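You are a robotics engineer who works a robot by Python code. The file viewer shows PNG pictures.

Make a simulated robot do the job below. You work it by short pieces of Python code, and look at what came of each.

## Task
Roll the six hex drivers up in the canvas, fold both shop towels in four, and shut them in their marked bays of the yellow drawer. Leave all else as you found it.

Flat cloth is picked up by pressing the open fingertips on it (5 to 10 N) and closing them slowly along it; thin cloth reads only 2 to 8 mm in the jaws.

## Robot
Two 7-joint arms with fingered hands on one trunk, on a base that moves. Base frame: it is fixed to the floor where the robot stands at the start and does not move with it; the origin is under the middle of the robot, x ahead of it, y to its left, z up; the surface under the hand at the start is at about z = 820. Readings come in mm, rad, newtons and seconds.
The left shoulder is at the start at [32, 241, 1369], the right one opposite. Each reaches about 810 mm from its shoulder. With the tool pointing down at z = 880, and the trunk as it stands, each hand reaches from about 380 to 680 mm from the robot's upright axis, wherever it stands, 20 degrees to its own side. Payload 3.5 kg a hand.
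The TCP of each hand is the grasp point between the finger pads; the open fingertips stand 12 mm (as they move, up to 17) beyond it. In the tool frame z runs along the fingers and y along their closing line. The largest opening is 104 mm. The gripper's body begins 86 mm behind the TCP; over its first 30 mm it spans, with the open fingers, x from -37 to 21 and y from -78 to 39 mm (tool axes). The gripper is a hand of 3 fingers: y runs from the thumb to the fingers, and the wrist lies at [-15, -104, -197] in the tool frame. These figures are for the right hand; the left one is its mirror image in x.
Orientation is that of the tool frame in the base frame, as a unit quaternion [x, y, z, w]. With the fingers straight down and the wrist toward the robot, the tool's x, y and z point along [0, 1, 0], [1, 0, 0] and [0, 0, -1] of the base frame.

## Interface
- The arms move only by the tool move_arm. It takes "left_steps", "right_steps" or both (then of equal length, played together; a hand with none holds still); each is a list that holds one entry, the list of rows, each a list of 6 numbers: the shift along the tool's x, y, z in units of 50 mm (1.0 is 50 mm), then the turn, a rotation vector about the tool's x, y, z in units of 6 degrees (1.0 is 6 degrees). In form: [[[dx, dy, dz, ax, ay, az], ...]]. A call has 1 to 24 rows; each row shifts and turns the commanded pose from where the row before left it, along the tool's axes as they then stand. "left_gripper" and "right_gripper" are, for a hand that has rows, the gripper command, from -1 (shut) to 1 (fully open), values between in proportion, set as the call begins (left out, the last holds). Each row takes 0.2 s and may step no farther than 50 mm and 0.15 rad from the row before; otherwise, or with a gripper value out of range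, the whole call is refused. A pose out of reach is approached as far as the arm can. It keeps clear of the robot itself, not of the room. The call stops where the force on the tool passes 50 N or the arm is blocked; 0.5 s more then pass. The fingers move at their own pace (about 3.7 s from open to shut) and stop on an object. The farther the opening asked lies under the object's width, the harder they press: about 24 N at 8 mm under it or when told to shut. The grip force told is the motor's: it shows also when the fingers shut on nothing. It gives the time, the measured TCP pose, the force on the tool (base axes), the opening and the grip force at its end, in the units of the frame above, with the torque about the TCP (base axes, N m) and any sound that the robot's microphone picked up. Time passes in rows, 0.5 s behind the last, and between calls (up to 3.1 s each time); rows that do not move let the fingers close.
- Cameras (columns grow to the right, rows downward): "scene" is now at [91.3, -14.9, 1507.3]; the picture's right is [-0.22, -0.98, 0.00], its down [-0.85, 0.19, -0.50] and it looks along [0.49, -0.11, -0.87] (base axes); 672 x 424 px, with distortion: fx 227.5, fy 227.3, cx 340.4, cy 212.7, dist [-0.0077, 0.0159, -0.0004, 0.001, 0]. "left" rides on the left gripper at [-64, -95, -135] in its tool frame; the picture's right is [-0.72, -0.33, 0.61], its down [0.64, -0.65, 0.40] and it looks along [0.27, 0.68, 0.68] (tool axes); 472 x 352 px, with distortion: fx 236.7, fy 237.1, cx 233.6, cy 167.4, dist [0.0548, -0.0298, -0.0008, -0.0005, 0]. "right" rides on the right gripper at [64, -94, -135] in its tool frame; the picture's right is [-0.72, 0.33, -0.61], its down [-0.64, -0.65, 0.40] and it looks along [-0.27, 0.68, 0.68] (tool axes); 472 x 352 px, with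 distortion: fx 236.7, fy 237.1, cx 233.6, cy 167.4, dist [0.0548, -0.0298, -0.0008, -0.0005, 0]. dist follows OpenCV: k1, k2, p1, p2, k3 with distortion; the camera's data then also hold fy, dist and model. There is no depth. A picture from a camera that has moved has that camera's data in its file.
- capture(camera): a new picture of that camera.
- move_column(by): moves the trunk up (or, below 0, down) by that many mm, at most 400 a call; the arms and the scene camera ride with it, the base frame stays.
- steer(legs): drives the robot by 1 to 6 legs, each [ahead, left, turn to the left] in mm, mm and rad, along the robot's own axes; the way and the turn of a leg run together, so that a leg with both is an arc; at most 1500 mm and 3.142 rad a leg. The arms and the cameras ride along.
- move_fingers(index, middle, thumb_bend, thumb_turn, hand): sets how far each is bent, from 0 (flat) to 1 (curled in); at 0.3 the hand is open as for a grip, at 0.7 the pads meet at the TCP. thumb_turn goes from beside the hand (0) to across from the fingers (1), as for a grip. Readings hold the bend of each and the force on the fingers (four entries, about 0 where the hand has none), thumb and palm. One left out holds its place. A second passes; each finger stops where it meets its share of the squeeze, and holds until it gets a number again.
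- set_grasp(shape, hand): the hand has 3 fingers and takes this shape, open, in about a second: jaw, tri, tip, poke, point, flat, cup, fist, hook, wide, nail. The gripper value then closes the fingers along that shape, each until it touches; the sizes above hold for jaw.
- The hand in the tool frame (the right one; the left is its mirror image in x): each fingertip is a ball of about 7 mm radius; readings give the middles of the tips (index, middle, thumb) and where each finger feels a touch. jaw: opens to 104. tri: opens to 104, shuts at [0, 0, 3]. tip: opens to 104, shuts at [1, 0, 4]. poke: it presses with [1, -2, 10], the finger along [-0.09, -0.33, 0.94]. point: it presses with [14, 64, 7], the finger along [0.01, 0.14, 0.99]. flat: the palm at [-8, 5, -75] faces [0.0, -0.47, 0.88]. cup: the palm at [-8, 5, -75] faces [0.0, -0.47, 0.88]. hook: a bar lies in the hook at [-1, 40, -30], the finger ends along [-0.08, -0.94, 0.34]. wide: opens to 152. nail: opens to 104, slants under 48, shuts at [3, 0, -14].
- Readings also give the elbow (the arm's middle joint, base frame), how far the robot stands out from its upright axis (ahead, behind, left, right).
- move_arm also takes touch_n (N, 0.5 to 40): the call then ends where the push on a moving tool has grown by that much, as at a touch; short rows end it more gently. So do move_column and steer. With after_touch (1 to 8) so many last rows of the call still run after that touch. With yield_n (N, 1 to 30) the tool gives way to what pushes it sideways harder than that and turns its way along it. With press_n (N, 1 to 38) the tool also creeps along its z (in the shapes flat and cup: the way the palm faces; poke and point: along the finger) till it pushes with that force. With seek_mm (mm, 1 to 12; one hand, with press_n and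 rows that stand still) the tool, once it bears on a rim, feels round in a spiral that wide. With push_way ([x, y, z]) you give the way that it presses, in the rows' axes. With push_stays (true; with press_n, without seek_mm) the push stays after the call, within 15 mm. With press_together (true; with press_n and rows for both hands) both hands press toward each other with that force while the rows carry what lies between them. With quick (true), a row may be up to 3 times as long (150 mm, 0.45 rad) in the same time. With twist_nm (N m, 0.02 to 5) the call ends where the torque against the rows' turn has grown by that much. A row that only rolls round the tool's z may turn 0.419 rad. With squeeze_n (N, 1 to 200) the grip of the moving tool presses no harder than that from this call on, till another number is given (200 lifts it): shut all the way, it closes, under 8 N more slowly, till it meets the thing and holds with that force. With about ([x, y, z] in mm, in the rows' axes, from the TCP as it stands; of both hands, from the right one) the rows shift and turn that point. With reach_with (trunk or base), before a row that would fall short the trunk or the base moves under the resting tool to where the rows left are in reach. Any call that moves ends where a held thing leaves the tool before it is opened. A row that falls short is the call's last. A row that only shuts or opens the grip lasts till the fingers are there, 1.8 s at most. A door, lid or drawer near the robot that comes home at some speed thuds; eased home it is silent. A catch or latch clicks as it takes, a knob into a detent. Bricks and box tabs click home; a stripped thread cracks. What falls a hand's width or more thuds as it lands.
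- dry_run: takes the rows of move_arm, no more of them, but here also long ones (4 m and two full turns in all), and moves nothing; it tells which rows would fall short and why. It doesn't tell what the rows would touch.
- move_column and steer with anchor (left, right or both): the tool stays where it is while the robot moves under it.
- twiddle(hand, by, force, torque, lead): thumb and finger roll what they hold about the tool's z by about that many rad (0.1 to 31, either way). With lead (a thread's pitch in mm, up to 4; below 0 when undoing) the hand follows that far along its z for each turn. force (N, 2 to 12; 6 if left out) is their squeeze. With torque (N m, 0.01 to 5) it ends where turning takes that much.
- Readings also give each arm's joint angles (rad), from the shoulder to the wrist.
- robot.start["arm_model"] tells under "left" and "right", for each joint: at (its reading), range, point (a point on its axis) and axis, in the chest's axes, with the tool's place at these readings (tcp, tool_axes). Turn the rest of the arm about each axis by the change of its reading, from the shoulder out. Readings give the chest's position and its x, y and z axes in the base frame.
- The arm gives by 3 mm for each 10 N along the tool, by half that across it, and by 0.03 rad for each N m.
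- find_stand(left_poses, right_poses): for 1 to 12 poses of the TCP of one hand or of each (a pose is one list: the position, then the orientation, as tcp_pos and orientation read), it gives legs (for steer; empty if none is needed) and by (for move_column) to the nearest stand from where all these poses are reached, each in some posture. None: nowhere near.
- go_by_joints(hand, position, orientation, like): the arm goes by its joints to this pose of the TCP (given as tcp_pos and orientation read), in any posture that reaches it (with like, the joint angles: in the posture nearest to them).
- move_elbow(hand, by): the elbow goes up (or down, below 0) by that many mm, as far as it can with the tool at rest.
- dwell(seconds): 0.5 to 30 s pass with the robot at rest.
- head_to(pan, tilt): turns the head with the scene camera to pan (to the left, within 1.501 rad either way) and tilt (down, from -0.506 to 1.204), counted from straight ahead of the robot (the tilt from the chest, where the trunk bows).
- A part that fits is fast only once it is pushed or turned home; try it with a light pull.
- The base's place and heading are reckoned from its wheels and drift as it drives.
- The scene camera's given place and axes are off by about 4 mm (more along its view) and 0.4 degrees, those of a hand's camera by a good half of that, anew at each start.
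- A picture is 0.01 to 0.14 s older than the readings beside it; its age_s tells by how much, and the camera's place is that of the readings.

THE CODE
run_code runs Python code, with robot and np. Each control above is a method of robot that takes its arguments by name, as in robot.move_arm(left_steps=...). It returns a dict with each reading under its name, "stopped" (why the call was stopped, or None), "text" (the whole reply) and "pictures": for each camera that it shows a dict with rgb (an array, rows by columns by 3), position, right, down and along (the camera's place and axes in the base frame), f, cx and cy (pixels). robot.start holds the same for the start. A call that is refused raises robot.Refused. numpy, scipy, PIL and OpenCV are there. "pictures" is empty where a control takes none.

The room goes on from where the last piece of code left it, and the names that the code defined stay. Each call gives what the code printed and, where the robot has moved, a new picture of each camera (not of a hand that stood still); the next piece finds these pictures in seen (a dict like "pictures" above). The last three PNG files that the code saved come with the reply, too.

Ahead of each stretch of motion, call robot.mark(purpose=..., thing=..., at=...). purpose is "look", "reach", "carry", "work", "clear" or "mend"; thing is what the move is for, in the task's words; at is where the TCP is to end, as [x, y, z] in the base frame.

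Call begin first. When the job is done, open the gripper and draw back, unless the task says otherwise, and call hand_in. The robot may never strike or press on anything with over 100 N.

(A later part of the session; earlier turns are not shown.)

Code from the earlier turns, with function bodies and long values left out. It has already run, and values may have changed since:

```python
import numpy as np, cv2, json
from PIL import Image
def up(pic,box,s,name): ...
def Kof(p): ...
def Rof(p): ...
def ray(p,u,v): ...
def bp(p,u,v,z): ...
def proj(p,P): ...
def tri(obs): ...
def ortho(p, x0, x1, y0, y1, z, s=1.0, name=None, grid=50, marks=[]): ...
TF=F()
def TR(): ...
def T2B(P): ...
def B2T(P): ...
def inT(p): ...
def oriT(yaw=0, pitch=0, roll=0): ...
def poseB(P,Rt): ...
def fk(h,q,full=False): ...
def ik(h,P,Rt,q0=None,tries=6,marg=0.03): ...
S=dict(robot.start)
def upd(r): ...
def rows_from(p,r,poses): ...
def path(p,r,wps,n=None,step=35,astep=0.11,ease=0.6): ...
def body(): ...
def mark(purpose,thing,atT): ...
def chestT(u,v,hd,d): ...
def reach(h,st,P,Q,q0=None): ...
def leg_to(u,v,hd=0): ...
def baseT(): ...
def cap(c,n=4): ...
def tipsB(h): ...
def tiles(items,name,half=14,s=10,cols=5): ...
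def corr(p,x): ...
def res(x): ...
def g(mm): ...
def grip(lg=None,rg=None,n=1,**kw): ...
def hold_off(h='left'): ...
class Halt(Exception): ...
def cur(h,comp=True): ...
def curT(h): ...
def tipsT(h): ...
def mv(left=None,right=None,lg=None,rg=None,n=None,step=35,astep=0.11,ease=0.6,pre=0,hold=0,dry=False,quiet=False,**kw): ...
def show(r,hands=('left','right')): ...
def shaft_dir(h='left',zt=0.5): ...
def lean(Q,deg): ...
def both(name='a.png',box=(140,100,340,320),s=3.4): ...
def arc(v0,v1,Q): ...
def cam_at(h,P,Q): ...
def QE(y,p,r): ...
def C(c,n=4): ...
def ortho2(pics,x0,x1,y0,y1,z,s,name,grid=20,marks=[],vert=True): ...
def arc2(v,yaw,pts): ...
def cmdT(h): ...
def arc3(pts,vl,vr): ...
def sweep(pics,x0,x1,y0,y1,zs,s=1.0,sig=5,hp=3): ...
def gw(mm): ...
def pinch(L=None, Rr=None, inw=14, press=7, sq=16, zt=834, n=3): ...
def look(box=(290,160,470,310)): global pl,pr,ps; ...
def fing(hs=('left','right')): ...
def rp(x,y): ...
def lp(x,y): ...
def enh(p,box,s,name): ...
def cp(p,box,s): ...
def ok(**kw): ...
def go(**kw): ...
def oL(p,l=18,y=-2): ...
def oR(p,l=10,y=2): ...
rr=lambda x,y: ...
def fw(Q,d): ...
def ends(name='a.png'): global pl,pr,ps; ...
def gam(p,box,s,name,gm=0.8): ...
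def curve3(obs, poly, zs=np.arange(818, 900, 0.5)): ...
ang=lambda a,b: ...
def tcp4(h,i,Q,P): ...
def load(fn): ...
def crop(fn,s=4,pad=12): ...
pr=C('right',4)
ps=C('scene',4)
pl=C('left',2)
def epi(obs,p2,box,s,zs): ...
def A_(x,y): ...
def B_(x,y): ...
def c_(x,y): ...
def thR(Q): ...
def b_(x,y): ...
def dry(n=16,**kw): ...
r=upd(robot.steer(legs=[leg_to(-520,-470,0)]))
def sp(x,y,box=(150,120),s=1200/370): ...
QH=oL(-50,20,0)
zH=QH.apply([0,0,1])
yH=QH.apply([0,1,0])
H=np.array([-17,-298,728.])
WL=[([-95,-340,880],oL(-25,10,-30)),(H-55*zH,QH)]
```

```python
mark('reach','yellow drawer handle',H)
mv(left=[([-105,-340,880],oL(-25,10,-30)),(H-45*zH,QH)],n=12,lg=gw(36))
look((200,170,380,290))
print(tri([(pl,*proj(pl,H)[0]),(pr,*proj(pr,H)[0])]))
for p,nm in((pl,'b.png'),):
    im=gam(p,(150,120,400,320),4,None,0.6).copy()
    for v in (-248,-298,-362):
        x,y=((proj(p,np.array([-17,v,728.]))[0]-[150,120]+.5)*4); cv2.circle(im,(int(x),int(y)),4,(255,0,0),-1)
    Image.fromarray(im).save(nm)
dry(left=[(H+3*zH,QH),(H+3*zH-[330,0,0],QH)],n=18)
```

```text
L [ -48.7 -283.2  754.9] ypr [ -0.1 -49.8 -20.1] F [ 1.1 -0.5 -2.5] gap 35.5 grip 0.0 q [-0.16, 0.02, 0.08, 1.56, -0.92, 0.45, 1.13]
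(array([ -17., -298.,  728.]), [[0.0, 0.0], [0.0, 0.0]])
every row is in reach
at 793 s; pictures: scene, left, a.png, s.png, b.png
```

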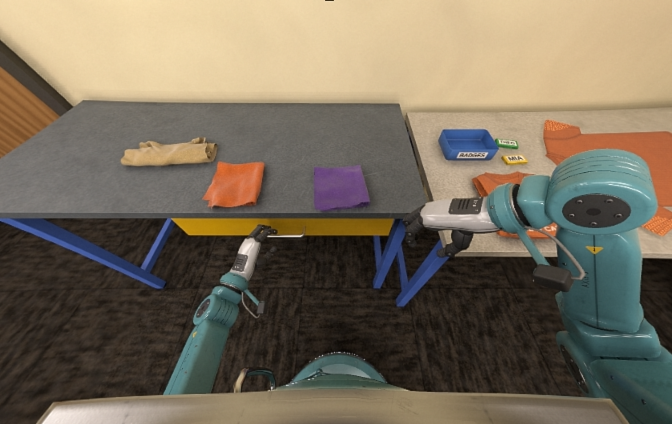

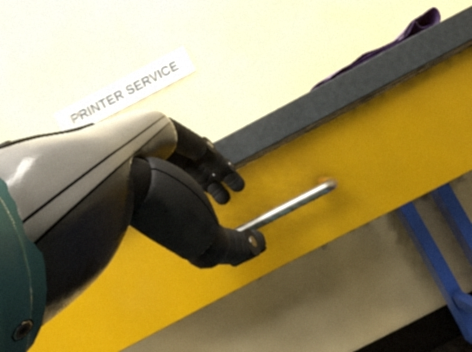

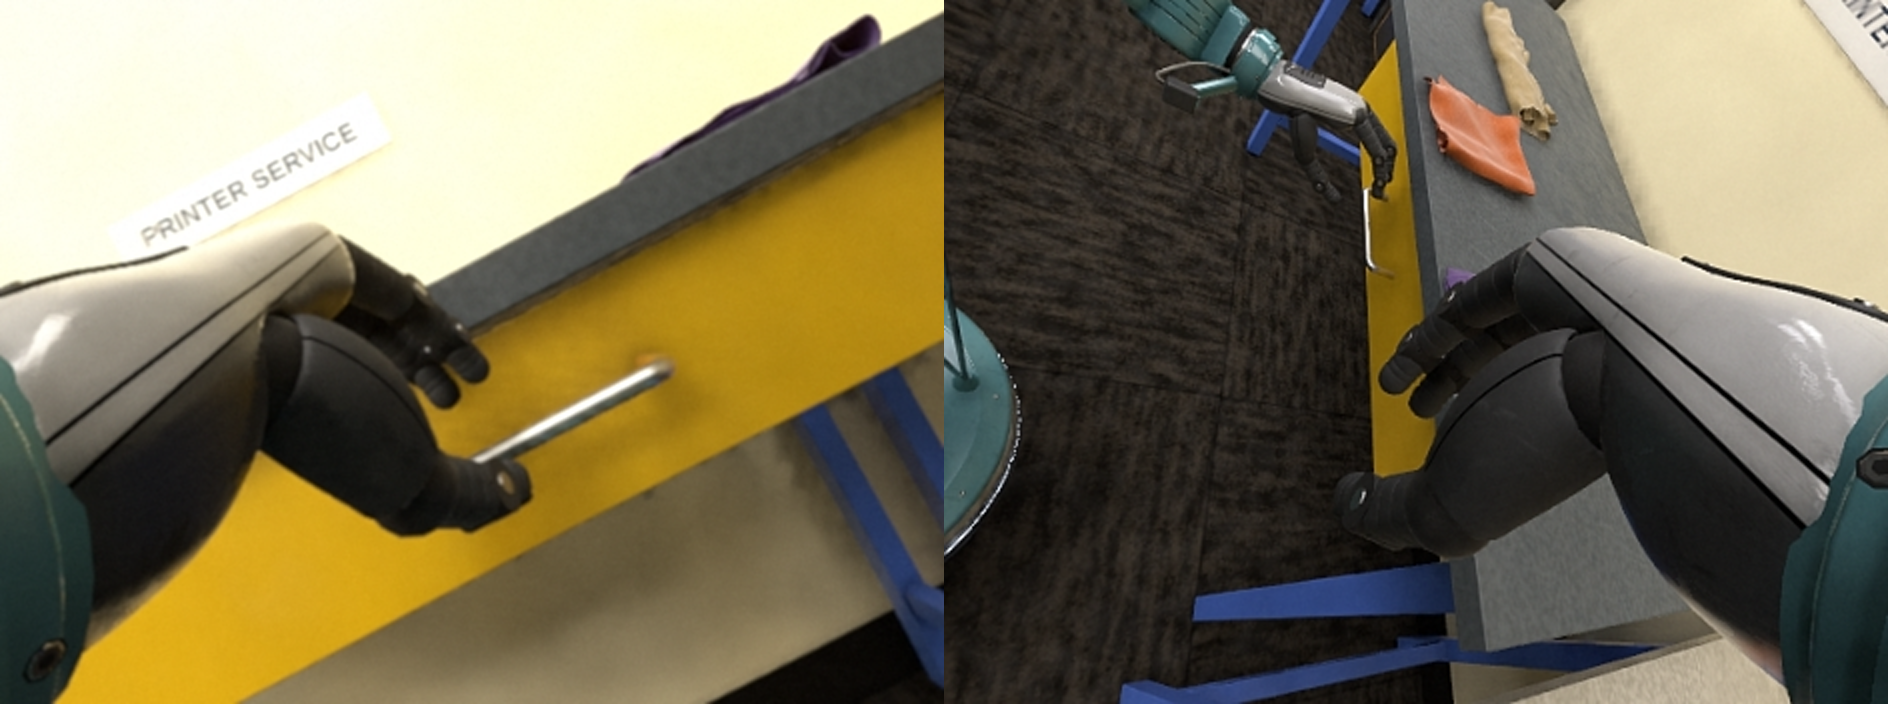

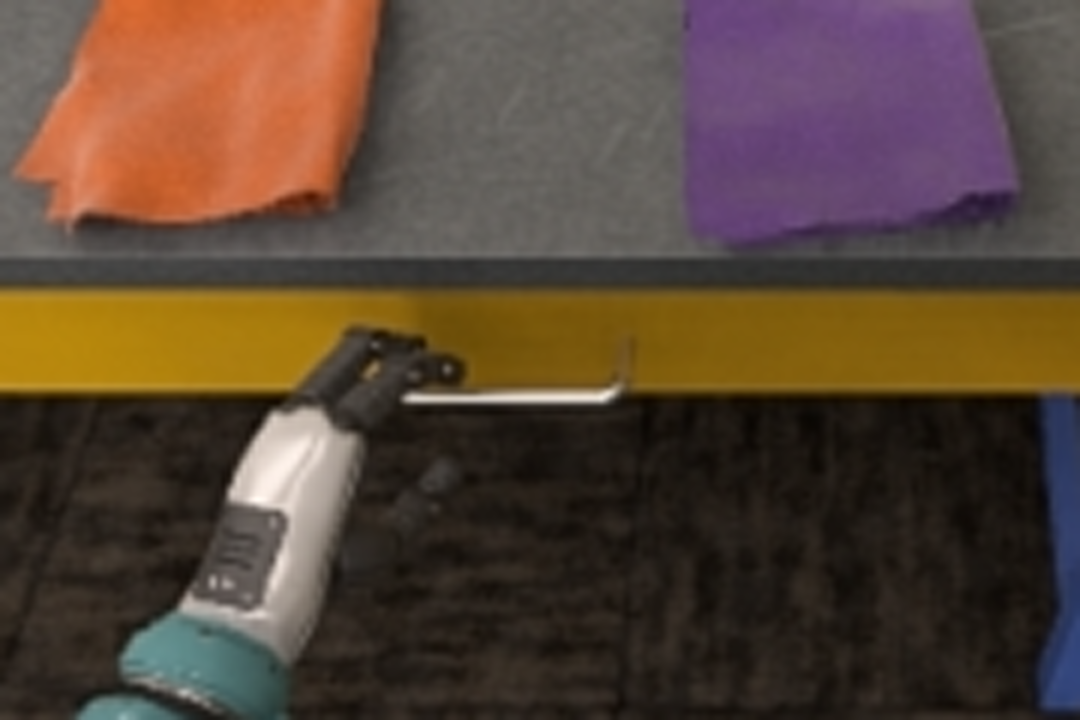

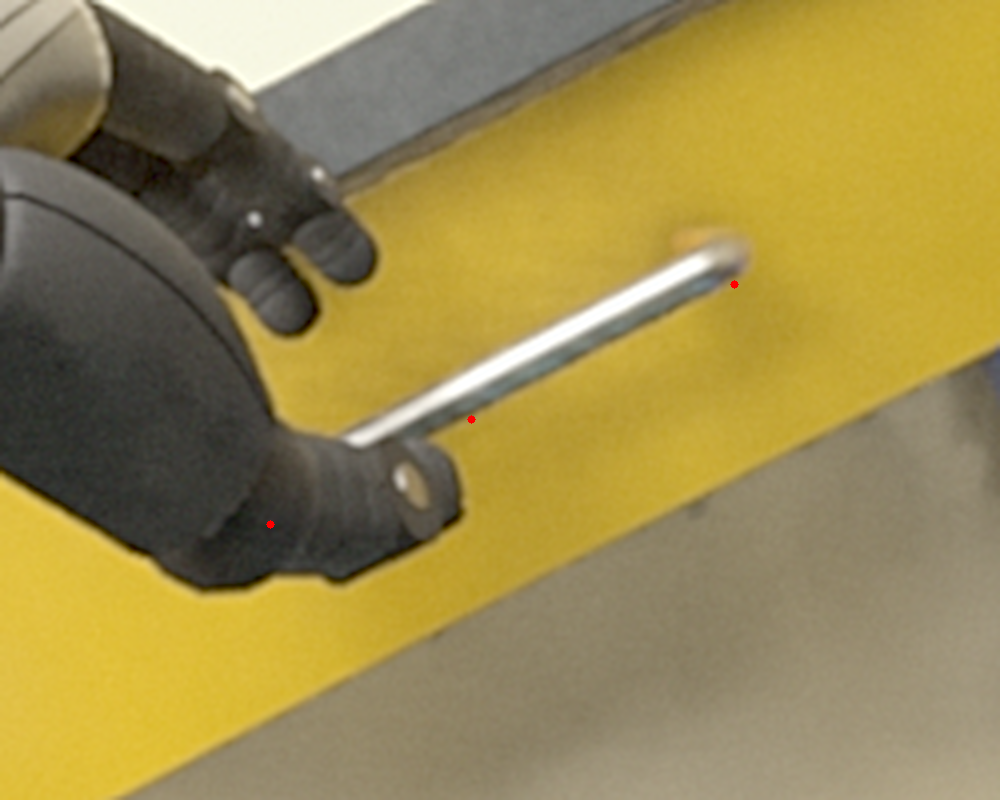

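```python
X,e=tri([(pl,333,183.6),rp(1368,267),(ps,200+617/6-.4,170+395/6-.4)]); print(X,e)
H=np.array([X[0]-1.5,-298,X[2]]); print(H)
assert abs(H[0]+21)<5 and abs(H[2]-735)<4
mv(left=[(H+3*zH,QH)],n=4,touch_n=8)
look((200,170,380,290))
gam(pr,(150,30,270,150),8,'b.png',0.7)
```

```text
[ -19.7 -364.5  732.3] [[1.4, 1.3], [0.7, -0.9], [0.4, 0.2]]
[ -21.2 -298.   732.3]
L [ -18.3 -299.6  730.7] ypr [ -0.  -50.4 -20.1] F [-0.4 -0.2 -1.4] gap 35.5 grip 0.1 q [-0.02, -0.02, 0.08, 1.35, -0.83, 0.5, 0.97]
at 795 s; pictures: scene, left, a.png, s.png, b.png
```

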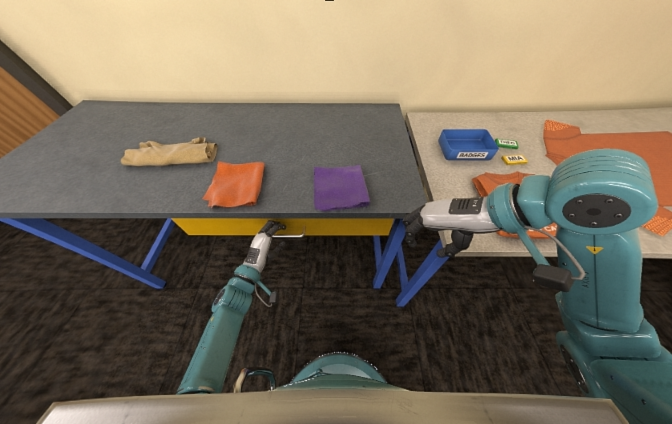

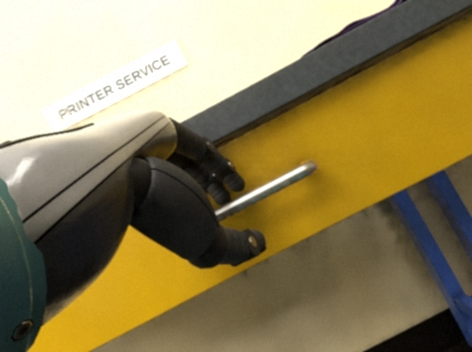

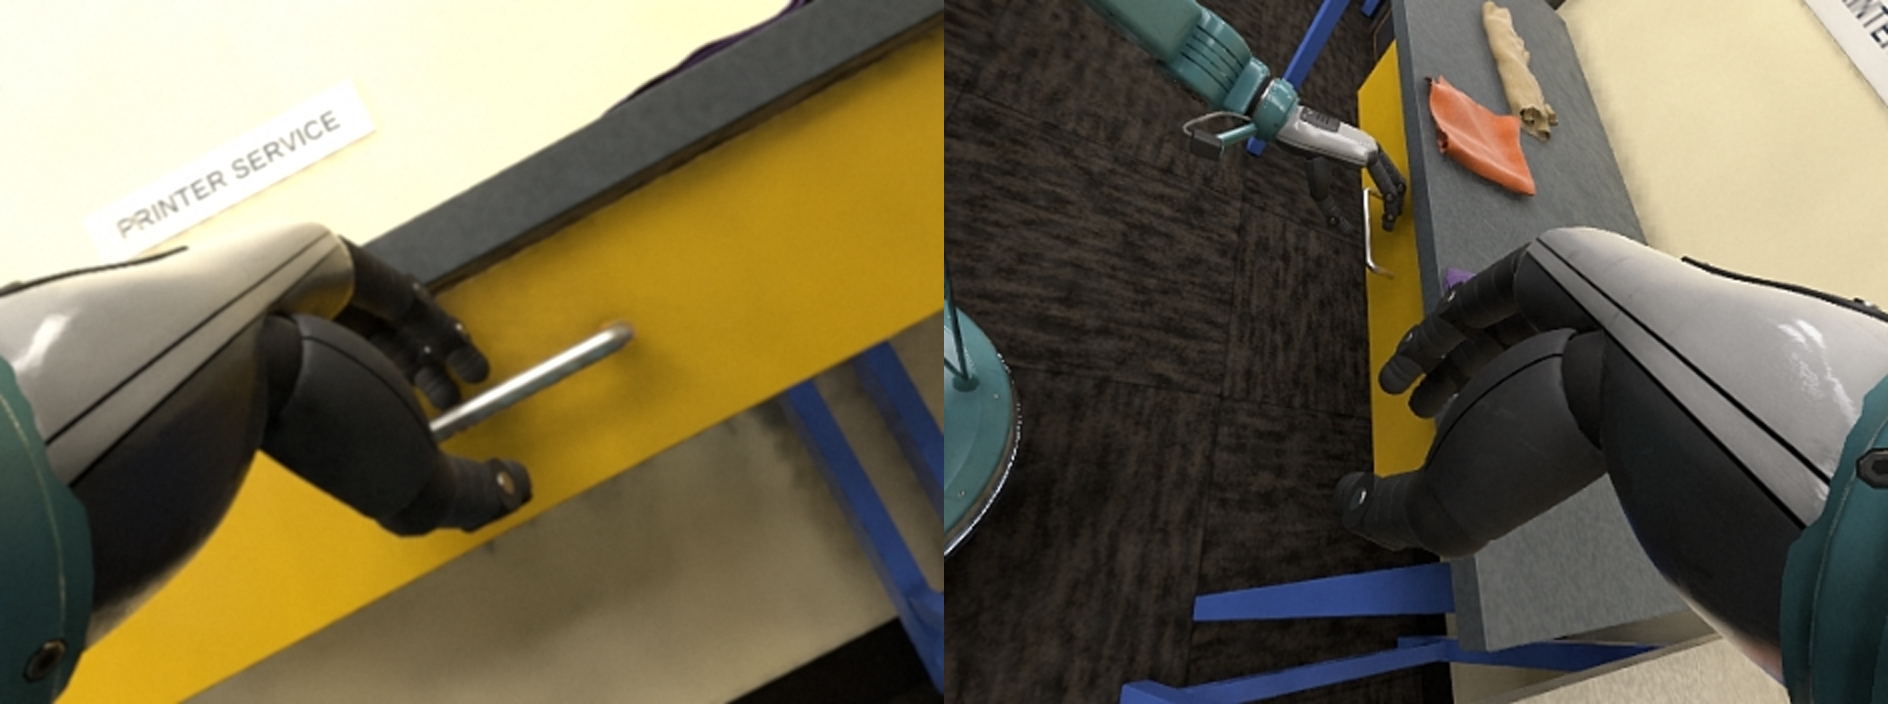

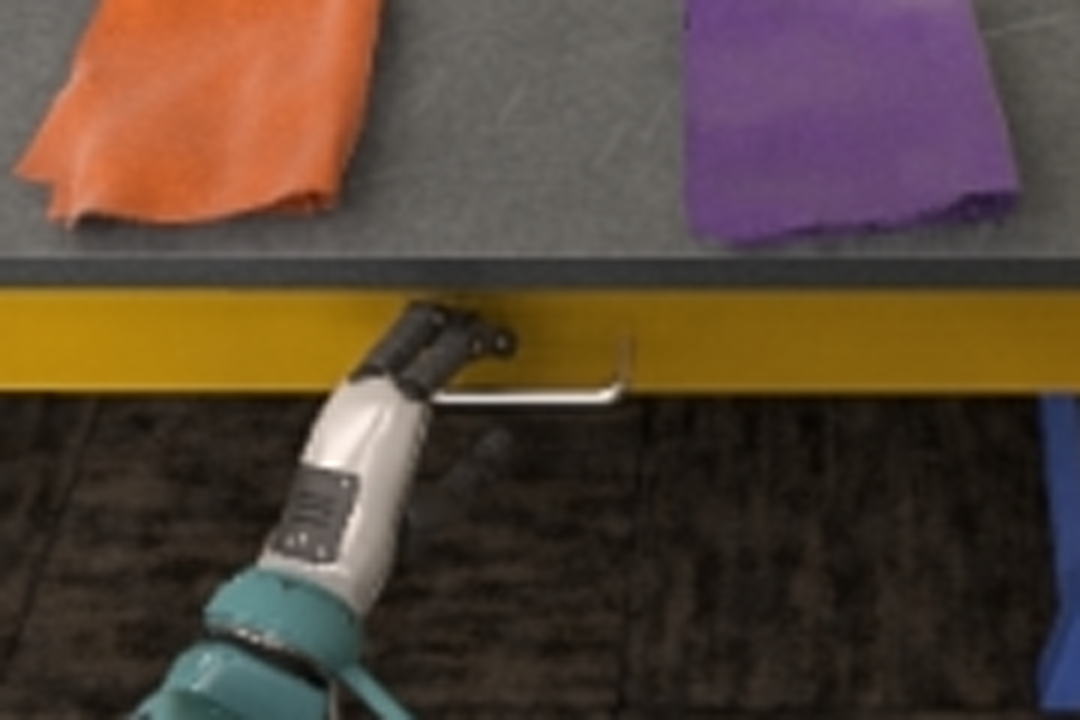

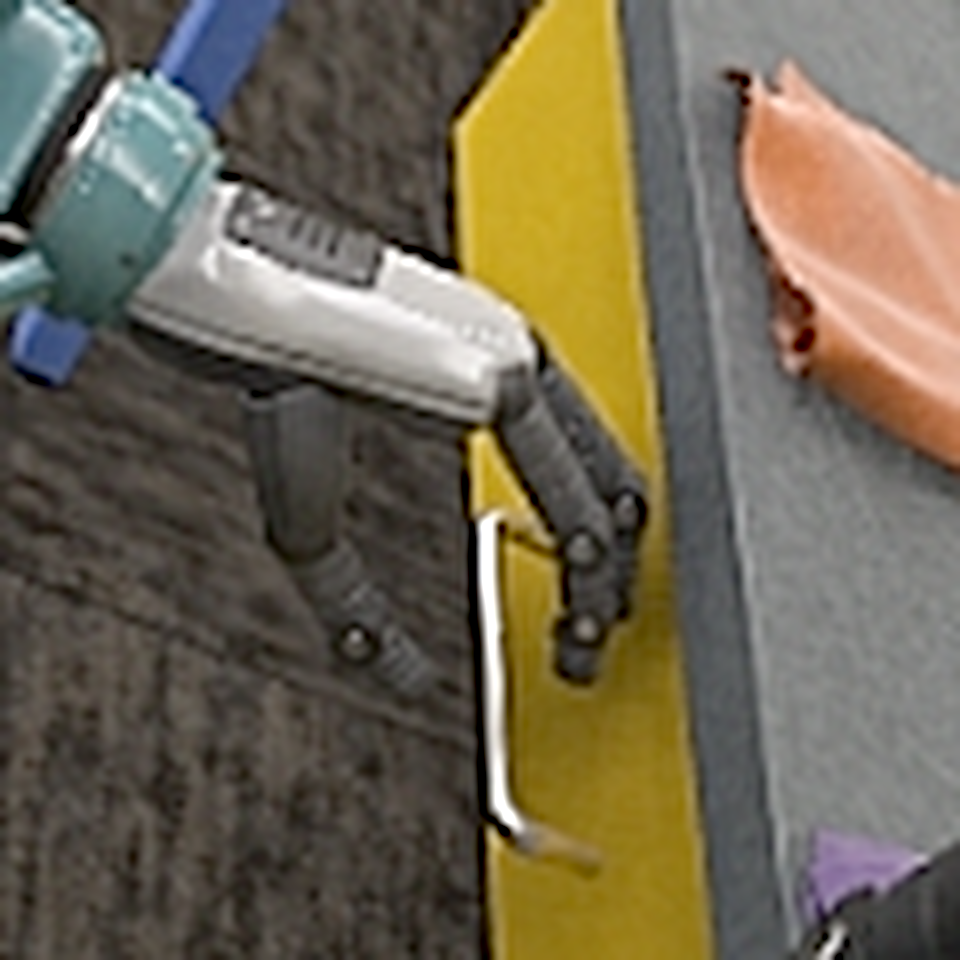

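```python
grip(lg=-1,n=6,squeeze_n=20); print(S['left_fingertips'],S['left_finger forces'])
mark('work','yellow drawer',[-80,-299,731])
P0=cmdT('left')
r=mv(left=[(P0-[60,0,0],QH)],n=6,ease=0.3,yield_n=5); print(r['text'][-400:] if 'sound' in r['text'] else '')
look((130,170,460,300))
```

```text
L [ -16.9 -299.   728.2] ypr [  0.1 -50.1 -20.1] F [ 6.9  0.5 -1.9] gap 0.0 grip 19.9 q [-0.02, -0.03, 0.08, 1.34, -0.83, 0.5, 0.96]
[[-4.7, 5.7, 3.9], [9.9, 0.6, 2.8], [-0.9, -4.2, 2.5]] [14.6, 0.0, 0.0, 0.0, 16.5, 0.1]
L [ -77.3 -299.   727.9] ypr [  0.2 -49.9 -20. ] F [ 5.7 -1.4 -2.1] gap 0.0 grip 20.3 q [-0.2, -0.04, 0.09, 1.5, -0.81, 0.53, 0.94]
at 799 s; pictures: scene, left, a.png, s.png
```

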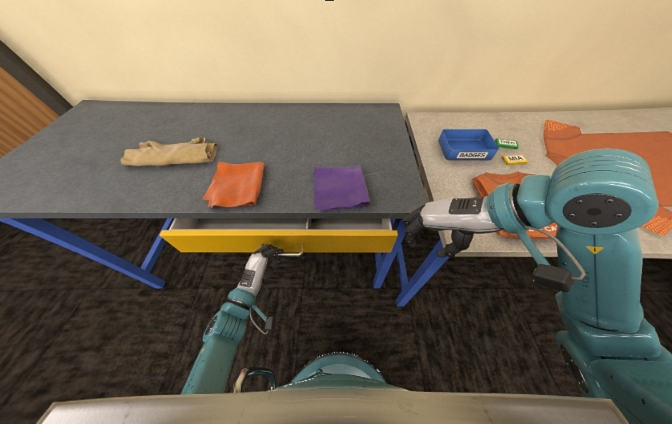

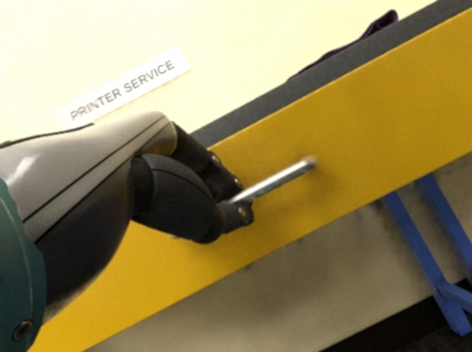

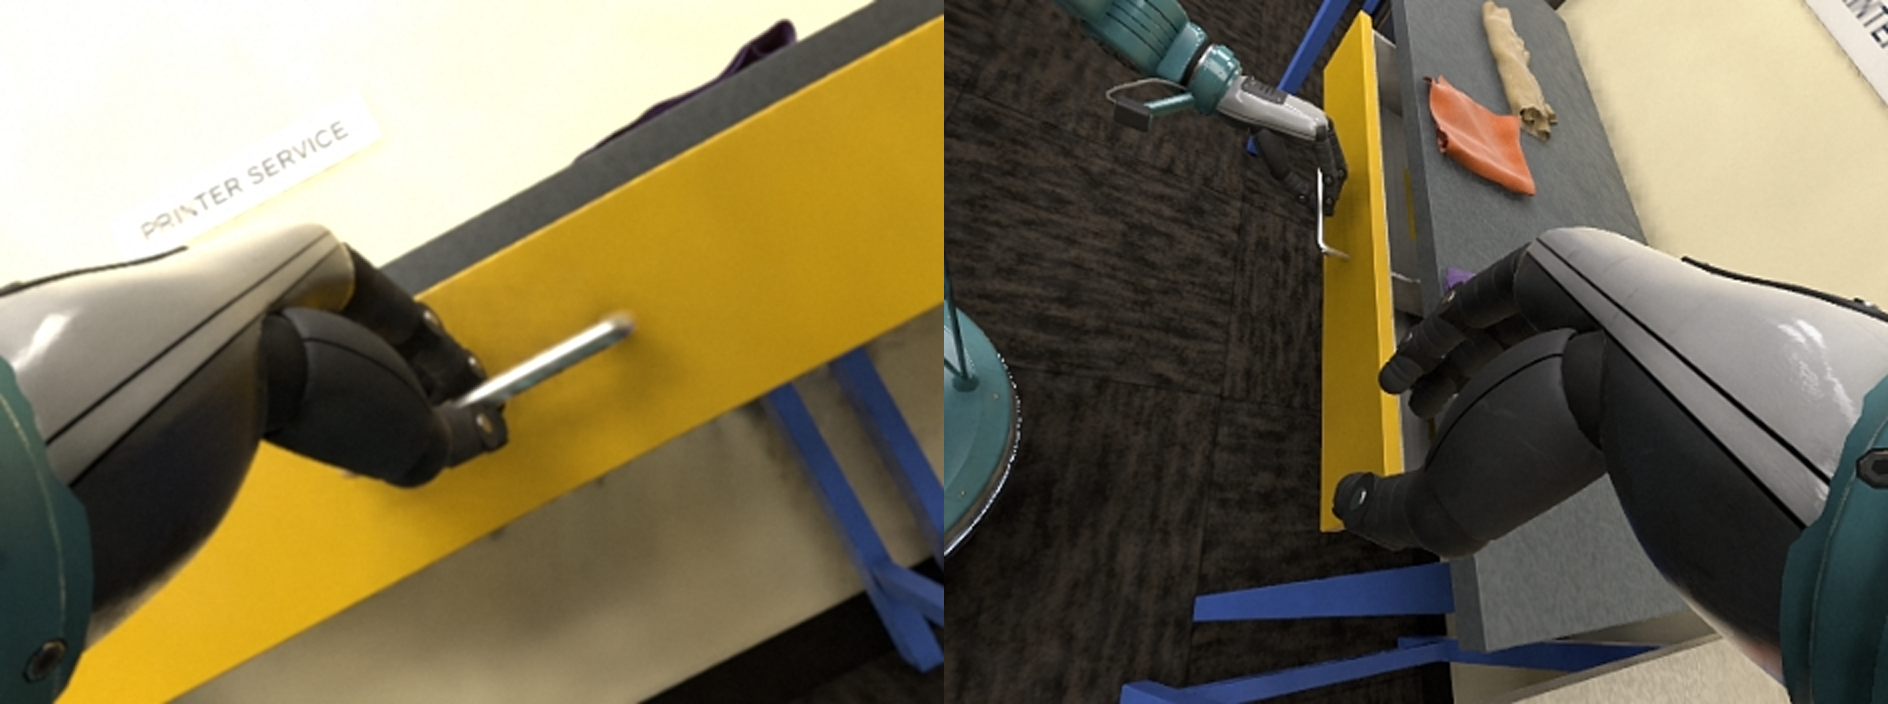

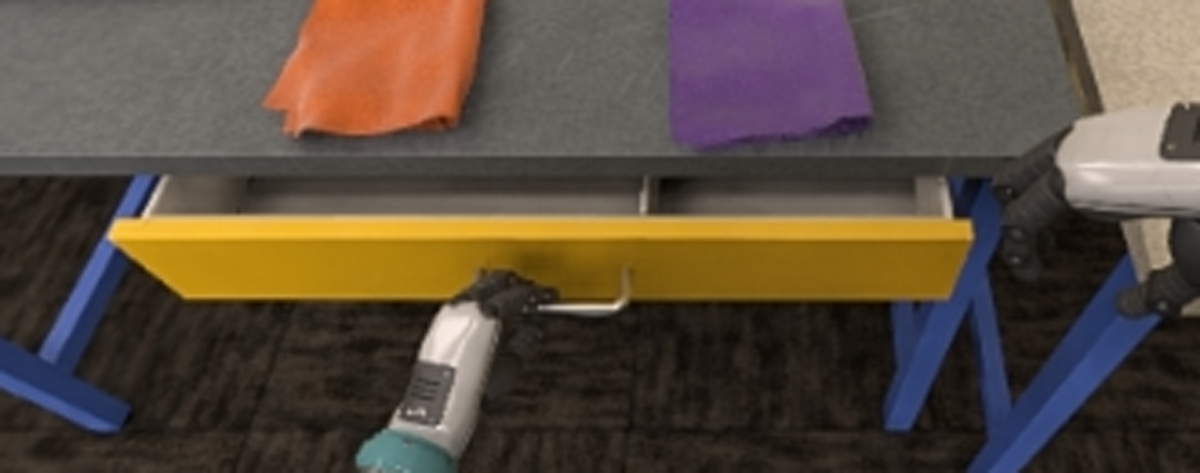

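```python
mark('work','yellow drawer',[-217,-299,728])
P0=cmdT('left')
r=mv(left=[(P0-[140,0,0],QH)],n=9,ease=0.5,yield_n=5)
look((100,170,460,350))
```

```text
L [-217.3 -298.8  727.9] ypr [  0.2 -49.9 -20.1] F [ 5.9 -0.4 -3.1] gap 0.0 grip 19.6 q [-0.58, -0.11, 0.15, 1.66, -0.71, 0.75, 0.8]
at 801 s; pictures: scene, left, a.png, s.png
```

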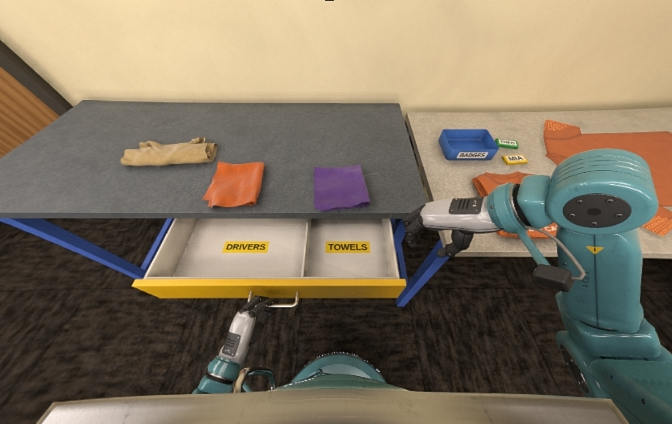

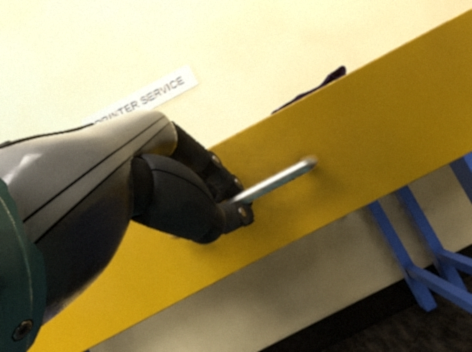

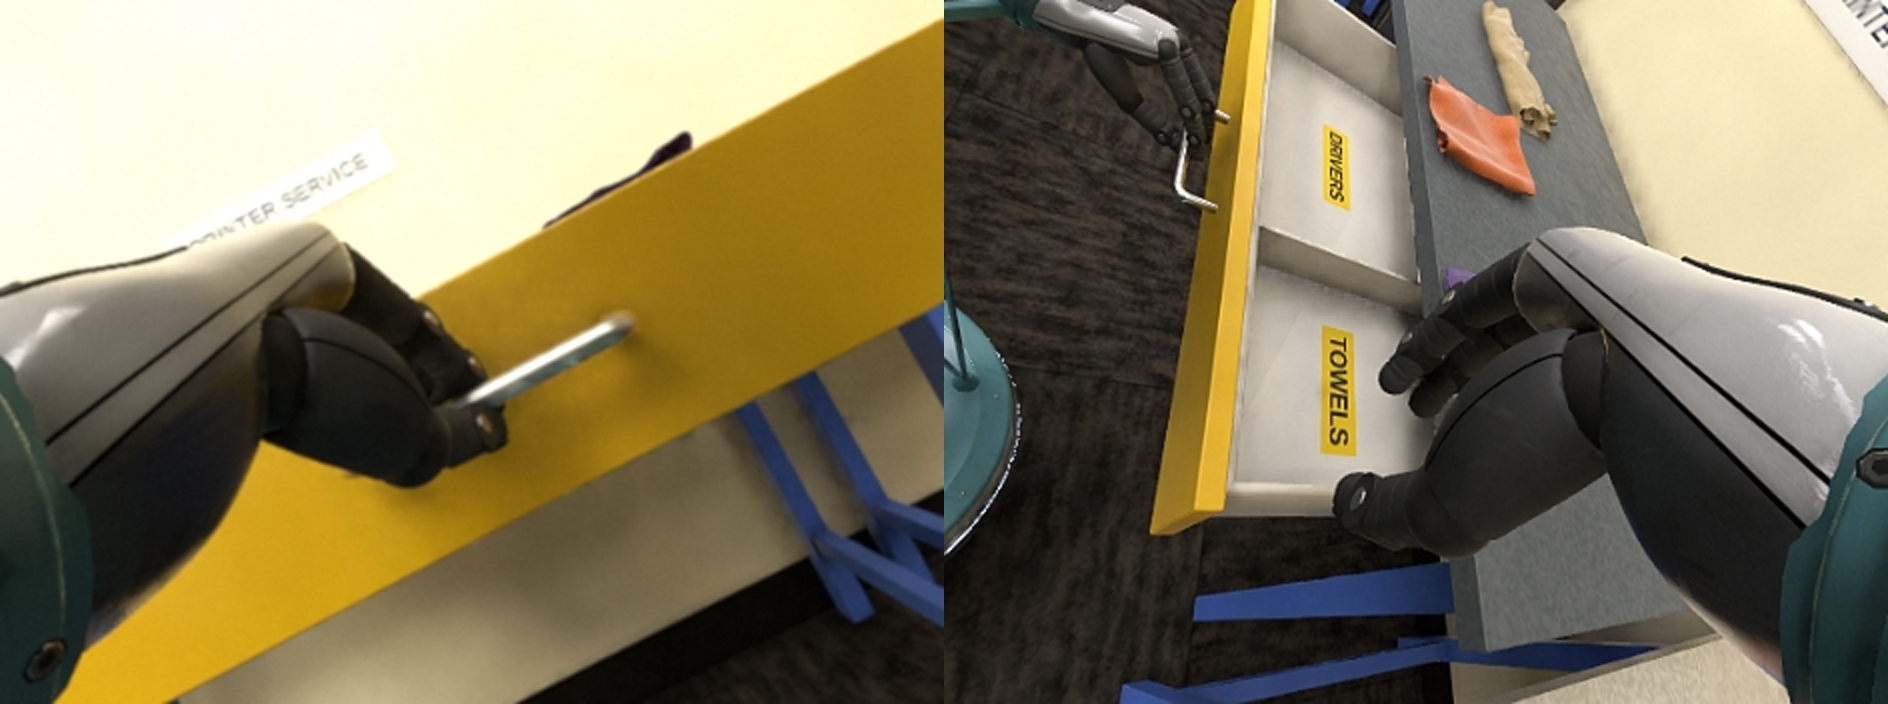

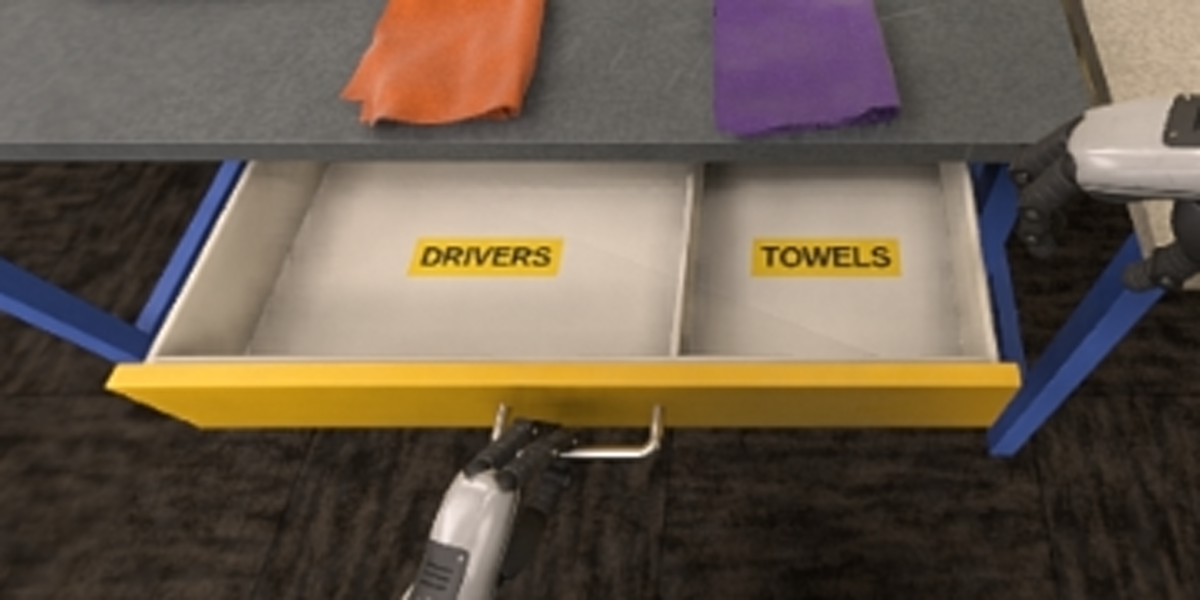

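```python
def sp(x,y,box=(100,170),s=1200/360): return (ps,box[0]+(x+.5)/s-.5,box[1]+(y+.5)/s-.5)
print('T label',tri([sp(751,276),rp(1323,326)]),tri([sp(901,276),rp(1321,455)]),tri([sp(899,239),rp(1356,456)]))
print('D label',tri([sp(408,276),rp(1323,125)]),tri([sp(557,277),rp(1325,204)]))
print('front top R',tri([sp(1019,386),rp(1196,510)]),tri([sp(1017,364),rp(1224,512)]))
print('div front top',tri([sp(674,356),rp(1259,228)]))
print('right wall top',tri([sp(994,358),rp(1228,510)]))
gam(pr,(120,0,260,280),4,'b.png',0.8)
gam(ps,(130,205,420,300),5,'c.png',0.9)
```

```text
T label (array([ -53.4, -431. ,  685.9]), [[0.0, -0.1], [-0.1, -0.0]]) (array([ -52.2, -572.5,  683.1]), [[0.0, -0.1], [-0.1, -0.0]]) (array([ -17.1, -572.5,  691. ]), [[0.0, -0.0], [-0.1, -0.0]])
D label (array([ -53. , -107. ,  683.1]), [[-0.0, 0.2], [0.2, 0.0]]) (array([ -49.3, -246. ,  678.3]), [[0.1, -0.5], [-0.6, -0.1]])
front top R (array([-187.2, -638.7,  778. ]), [[-0.0, -0.2], [-0.5, 0.1]]) (array([-170.8, -639.9,  778.8]), [[-0.0, -0.2], [-0.5, 0.0]])
div front top (array([-150.3, -374.8,  737.8]), [[-0.0, 0.1], [0.2, 0.0]])
right wall top (array([-154.5, -632.9,  742.2]), [[0.0, 0.4], [0.7, -0.1]])
at 801 s; pictures: b.png, c.png
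```

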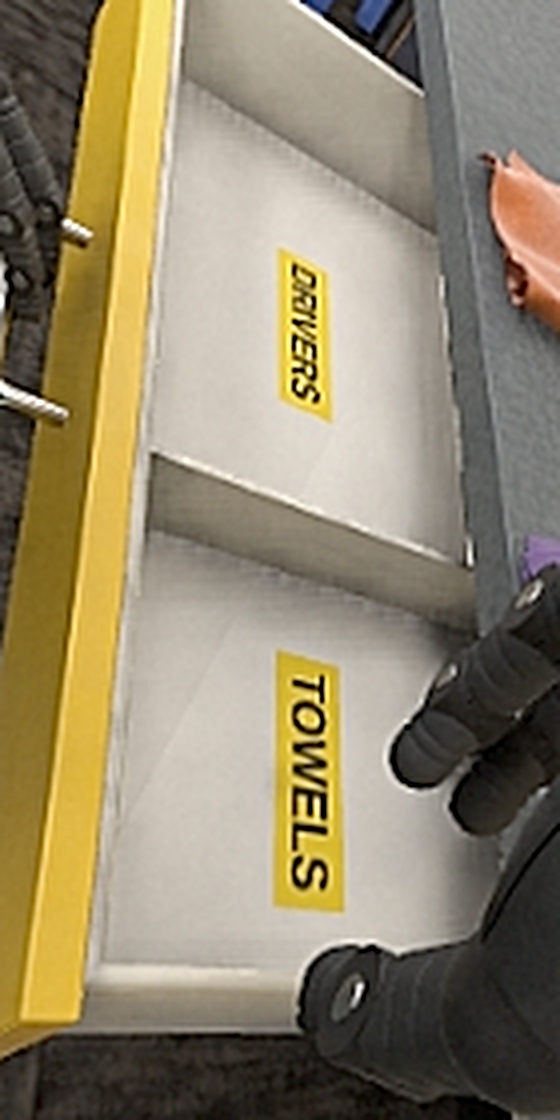

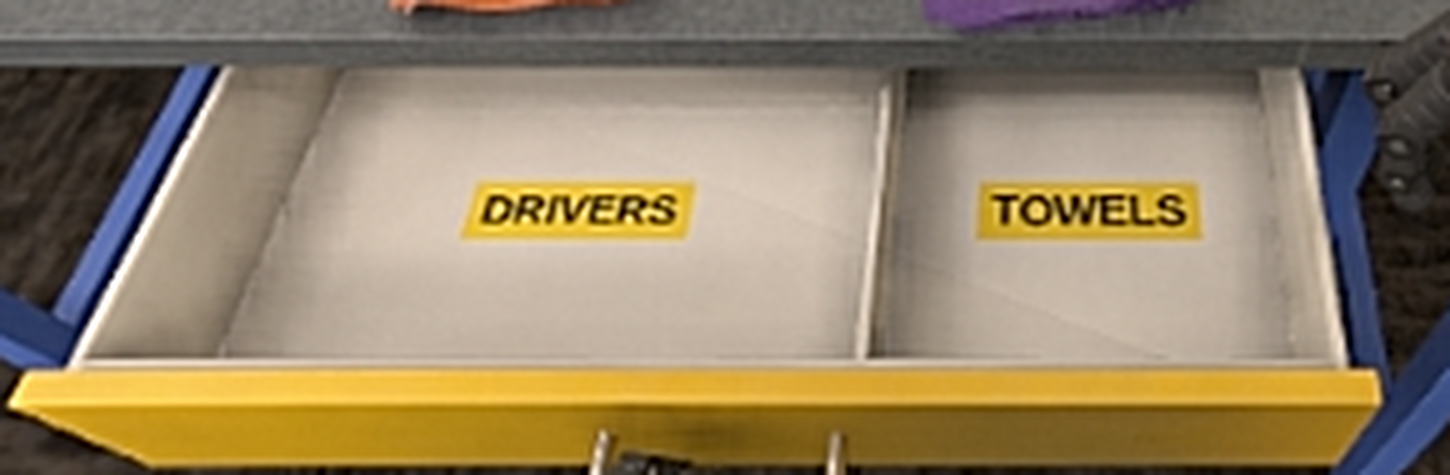

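```python
mark('work','yellow drawer',[-277,-299,728])
P0=cmdT('left')
r=mv(left=[(P0-[60,0,0],QH)],n=6,ease=0,touch_n=7); print(r['stopped'])
look((100,170,460,370))
```

```text
L [-276.4 -298.8  727.9] ypr [ -0.  -50.5 -20.3] F [ 6.   0.8 -2.5] gap 0.0 grip 19.7 q [-0.72, -0.03, 0.08, 1.65, -0.49, 0.84, 0.6]
None
at 804 s; pictures: scene, left, a.png, s.png
```

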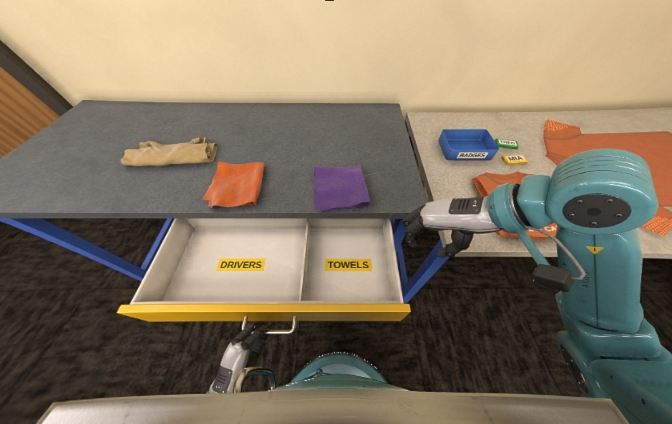

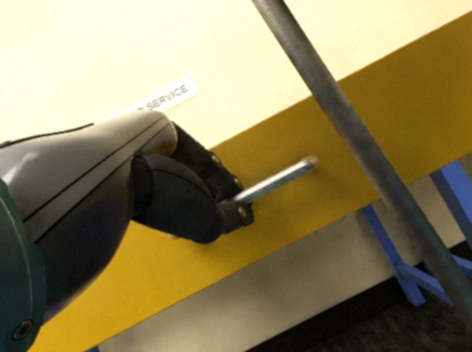

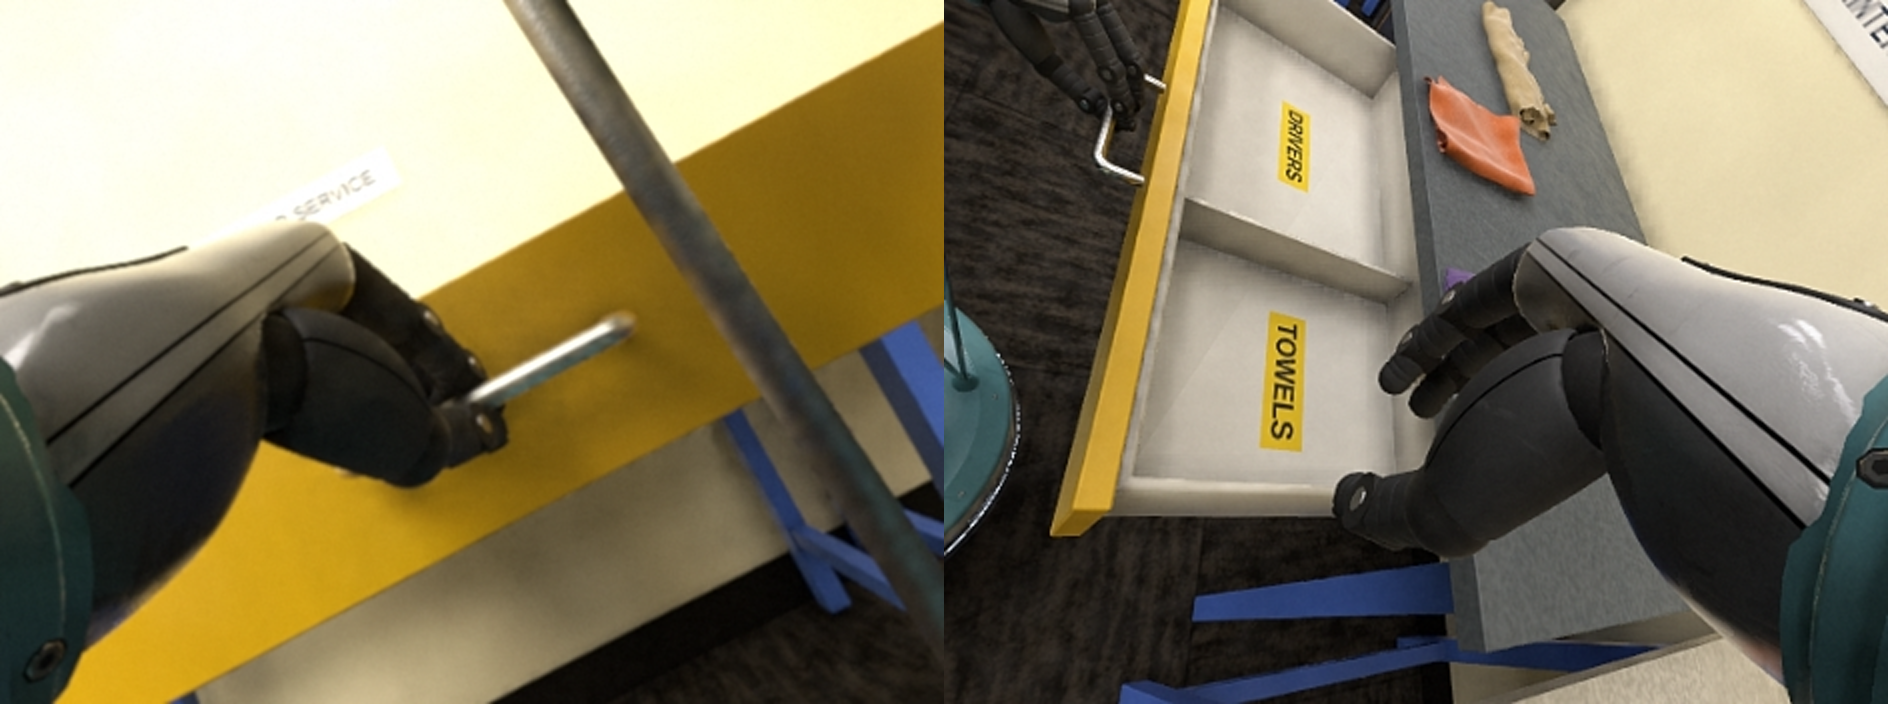

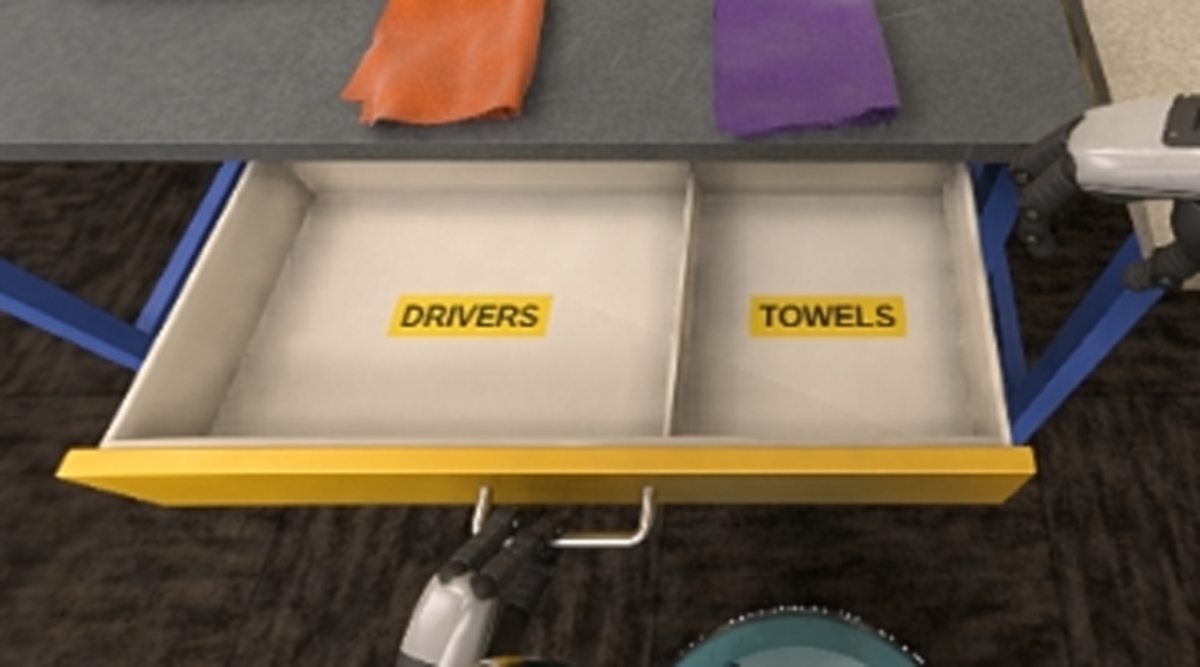

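```python
def sp(x,y,box=(100,170),s=1200/360): return (ps,box[0]+(x+.5)/s-.5,box[1]+(y+.5)/s-.5)
print('floor back L',tri([sp(316,193),rp(1372,97)]))
print('floor back div',tri([sp(703,196),rp(1392,305)]))
print('div back top',tri([sp(691,177),rp(1412,284)]))
print('div front top',tri([sp(666,437),rp(1186,198)]))
for z in (684,):
    print('TOWELS floor',[bp(*a,z).round(0) for a in (sp(703,196),sp(941,197),sp(975,436),sp(680,436),rp(1133,476),rp(1175,240))])
    print('DRIVERS floor',[bp(*a,z).round(0) for a in (sp(316,193),sp(212,436))])
for z in (760,770): print('wall tops',z,[bp(*a,z).round(0) for a in (sp(966,165),sp(1008,440),sp(247,163),sp(105,443),rp(1115,513),rp(1330,516))])
print('front inner top',[bp(*a,778).round(0) for a in (sp(70,449),sp(1032,447),sp(58,477),sp(1035,474))])
print(pl['position'],ray(*lp(700,250)),ray(*lp(520,0)),ray(*lp(930,600)))
print(S['stands out'])
```

```text
floor back L (array([ 31. ,   6.2, 693.2]), [[-0.1, 0.7], [0.8, 0.1]])
floor back div (array([  33. , -381.3,  696.1]), [[0.3, -1.2], [-1.6, -0.3]])
div back top (array([  29.5, -375.3,  739.2]), [[0.5, -1.8], [-2.4, -0.5]])
div front top (array([-215.7, -375.5,  742.4]), [[0.0, 0.5], [0.7, 0.1]])
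TOWELS floor [array([  36., -379.,  684.]), array([  35., -620.,  684.]), array([-199., -622.,  684.]), array([-199., -377.,  684.]), array([-208., -601.,  684.]), array([-210., -380.,  684.])]
DRIVERS floor [array([ 40.,  14., 684.]), array([-197.,   10.,  684.])]
wall tops 760 [array([  22., -630.,  760.]), array([-221., -629.,  760.]), array([ 25.,  32., 760.]), array([-221.,   27.,  760.]), array([-226., -638.,  760.]), array([ -85., -639.,  760.])]
wall tops 770 [array([  15., -627.,  770.]), array([-224., -627.,  770.]), array([ 18.,  23., 770.]), array([-224.,   19.,  770.]), array([-227., -639.,  770.]), array([ -90., -640.,  770.])]
front inner top [array([-229.,   33.,  778.]), array([-231., -641.,  778.]), array([-247.,   31.,  778.]), array([-249., -639.,  778.])]
[-455.9 -313.1  746.1] [ 0.9 -0.4 -0. ] [ 0.8 -0.3  0.5] [ 0.7 -0.4 -0.6]
[400.0, 240.0, 310.0, 450.0]
at 804 s; pictures: none, as the robot has not moved
```

```python
ortho2([ps],-20,240,-620,-40,832,2.5,'b.png')
ps_open=ps
for st in [(-518,-470,0,170),(-468,-470,0,170),(-468,-470,0,250),(-468,-500,0,250)]:
    out=[]
    for lean in (0,10,20,30):
        out.append(round(reach('left',st,[158,-535,833],oL(0,-lean,-83))[0],1))
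    out2=[round(reach('right',st,[55,-550,833],oriT(97))[0],1)]
    for P in ([-50,-340,860],[-50,-550,715],[-50,-660,900],[-50,-440,725]):
        out2.append((round(reach('left',st,P,oriT(-90,0))[0],1),round(reach('right',st,np.array(P)-[103,0,0],oriT(90,0))[0],1)))
    print(st,out,out2)
```

```text
(-518, -470, 0, 170) [np.float64(64.2), np.float64(44.5), np.float64(25.5), np.float64(7.7)] [np.float64(0.0), (np.float64(0.0), np.float64(0.0)), (np.float64(0.0), np.float64(0.0)), (np.float64(0.0), np.float64(0.0)), (np.float64(0.0), np.float64(0.0))]
(-468, -470, 0, 170) [np.float64(31.3), np.float64(10.9), np.float64(0.0), np.float64(0.0)] [np.float64(0.0), (np.float64(0.0), np.float64(0.0)), (np.float64(0.0), np.float64(0.0)), (np.float64(0.0), np.float64(0.0)), (np.float64(0.0), np.float64(0.0))]
(-468, -470, 0, 250) [np.float64(11.5), np.float64(0.0), np.float64(0.0), np.float64(0.0)] [np.float64(0.0), (np.float64(0.0), np.float64(0.0)), (np.float64(0.0), np.float64(0.0)), (np.float64(0.0), np.float64(0.0)), (np.float64(0.0), np.float64(0.0))]
(-468, -500, 0, 250) [np.float64(5.1), np.float64(0.0), np.float64(0.0), np.float64(0.0)] [np.float64(0.0), (np.float64(0.0), np.float64(0.0)), (np.float64(0.0), np.float64(0.0)), (np.float64(0.0), np.float64(0.0)), (np.float64(0.0), np.float64(0.0))]
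at 804 s; pictures: b.png
```

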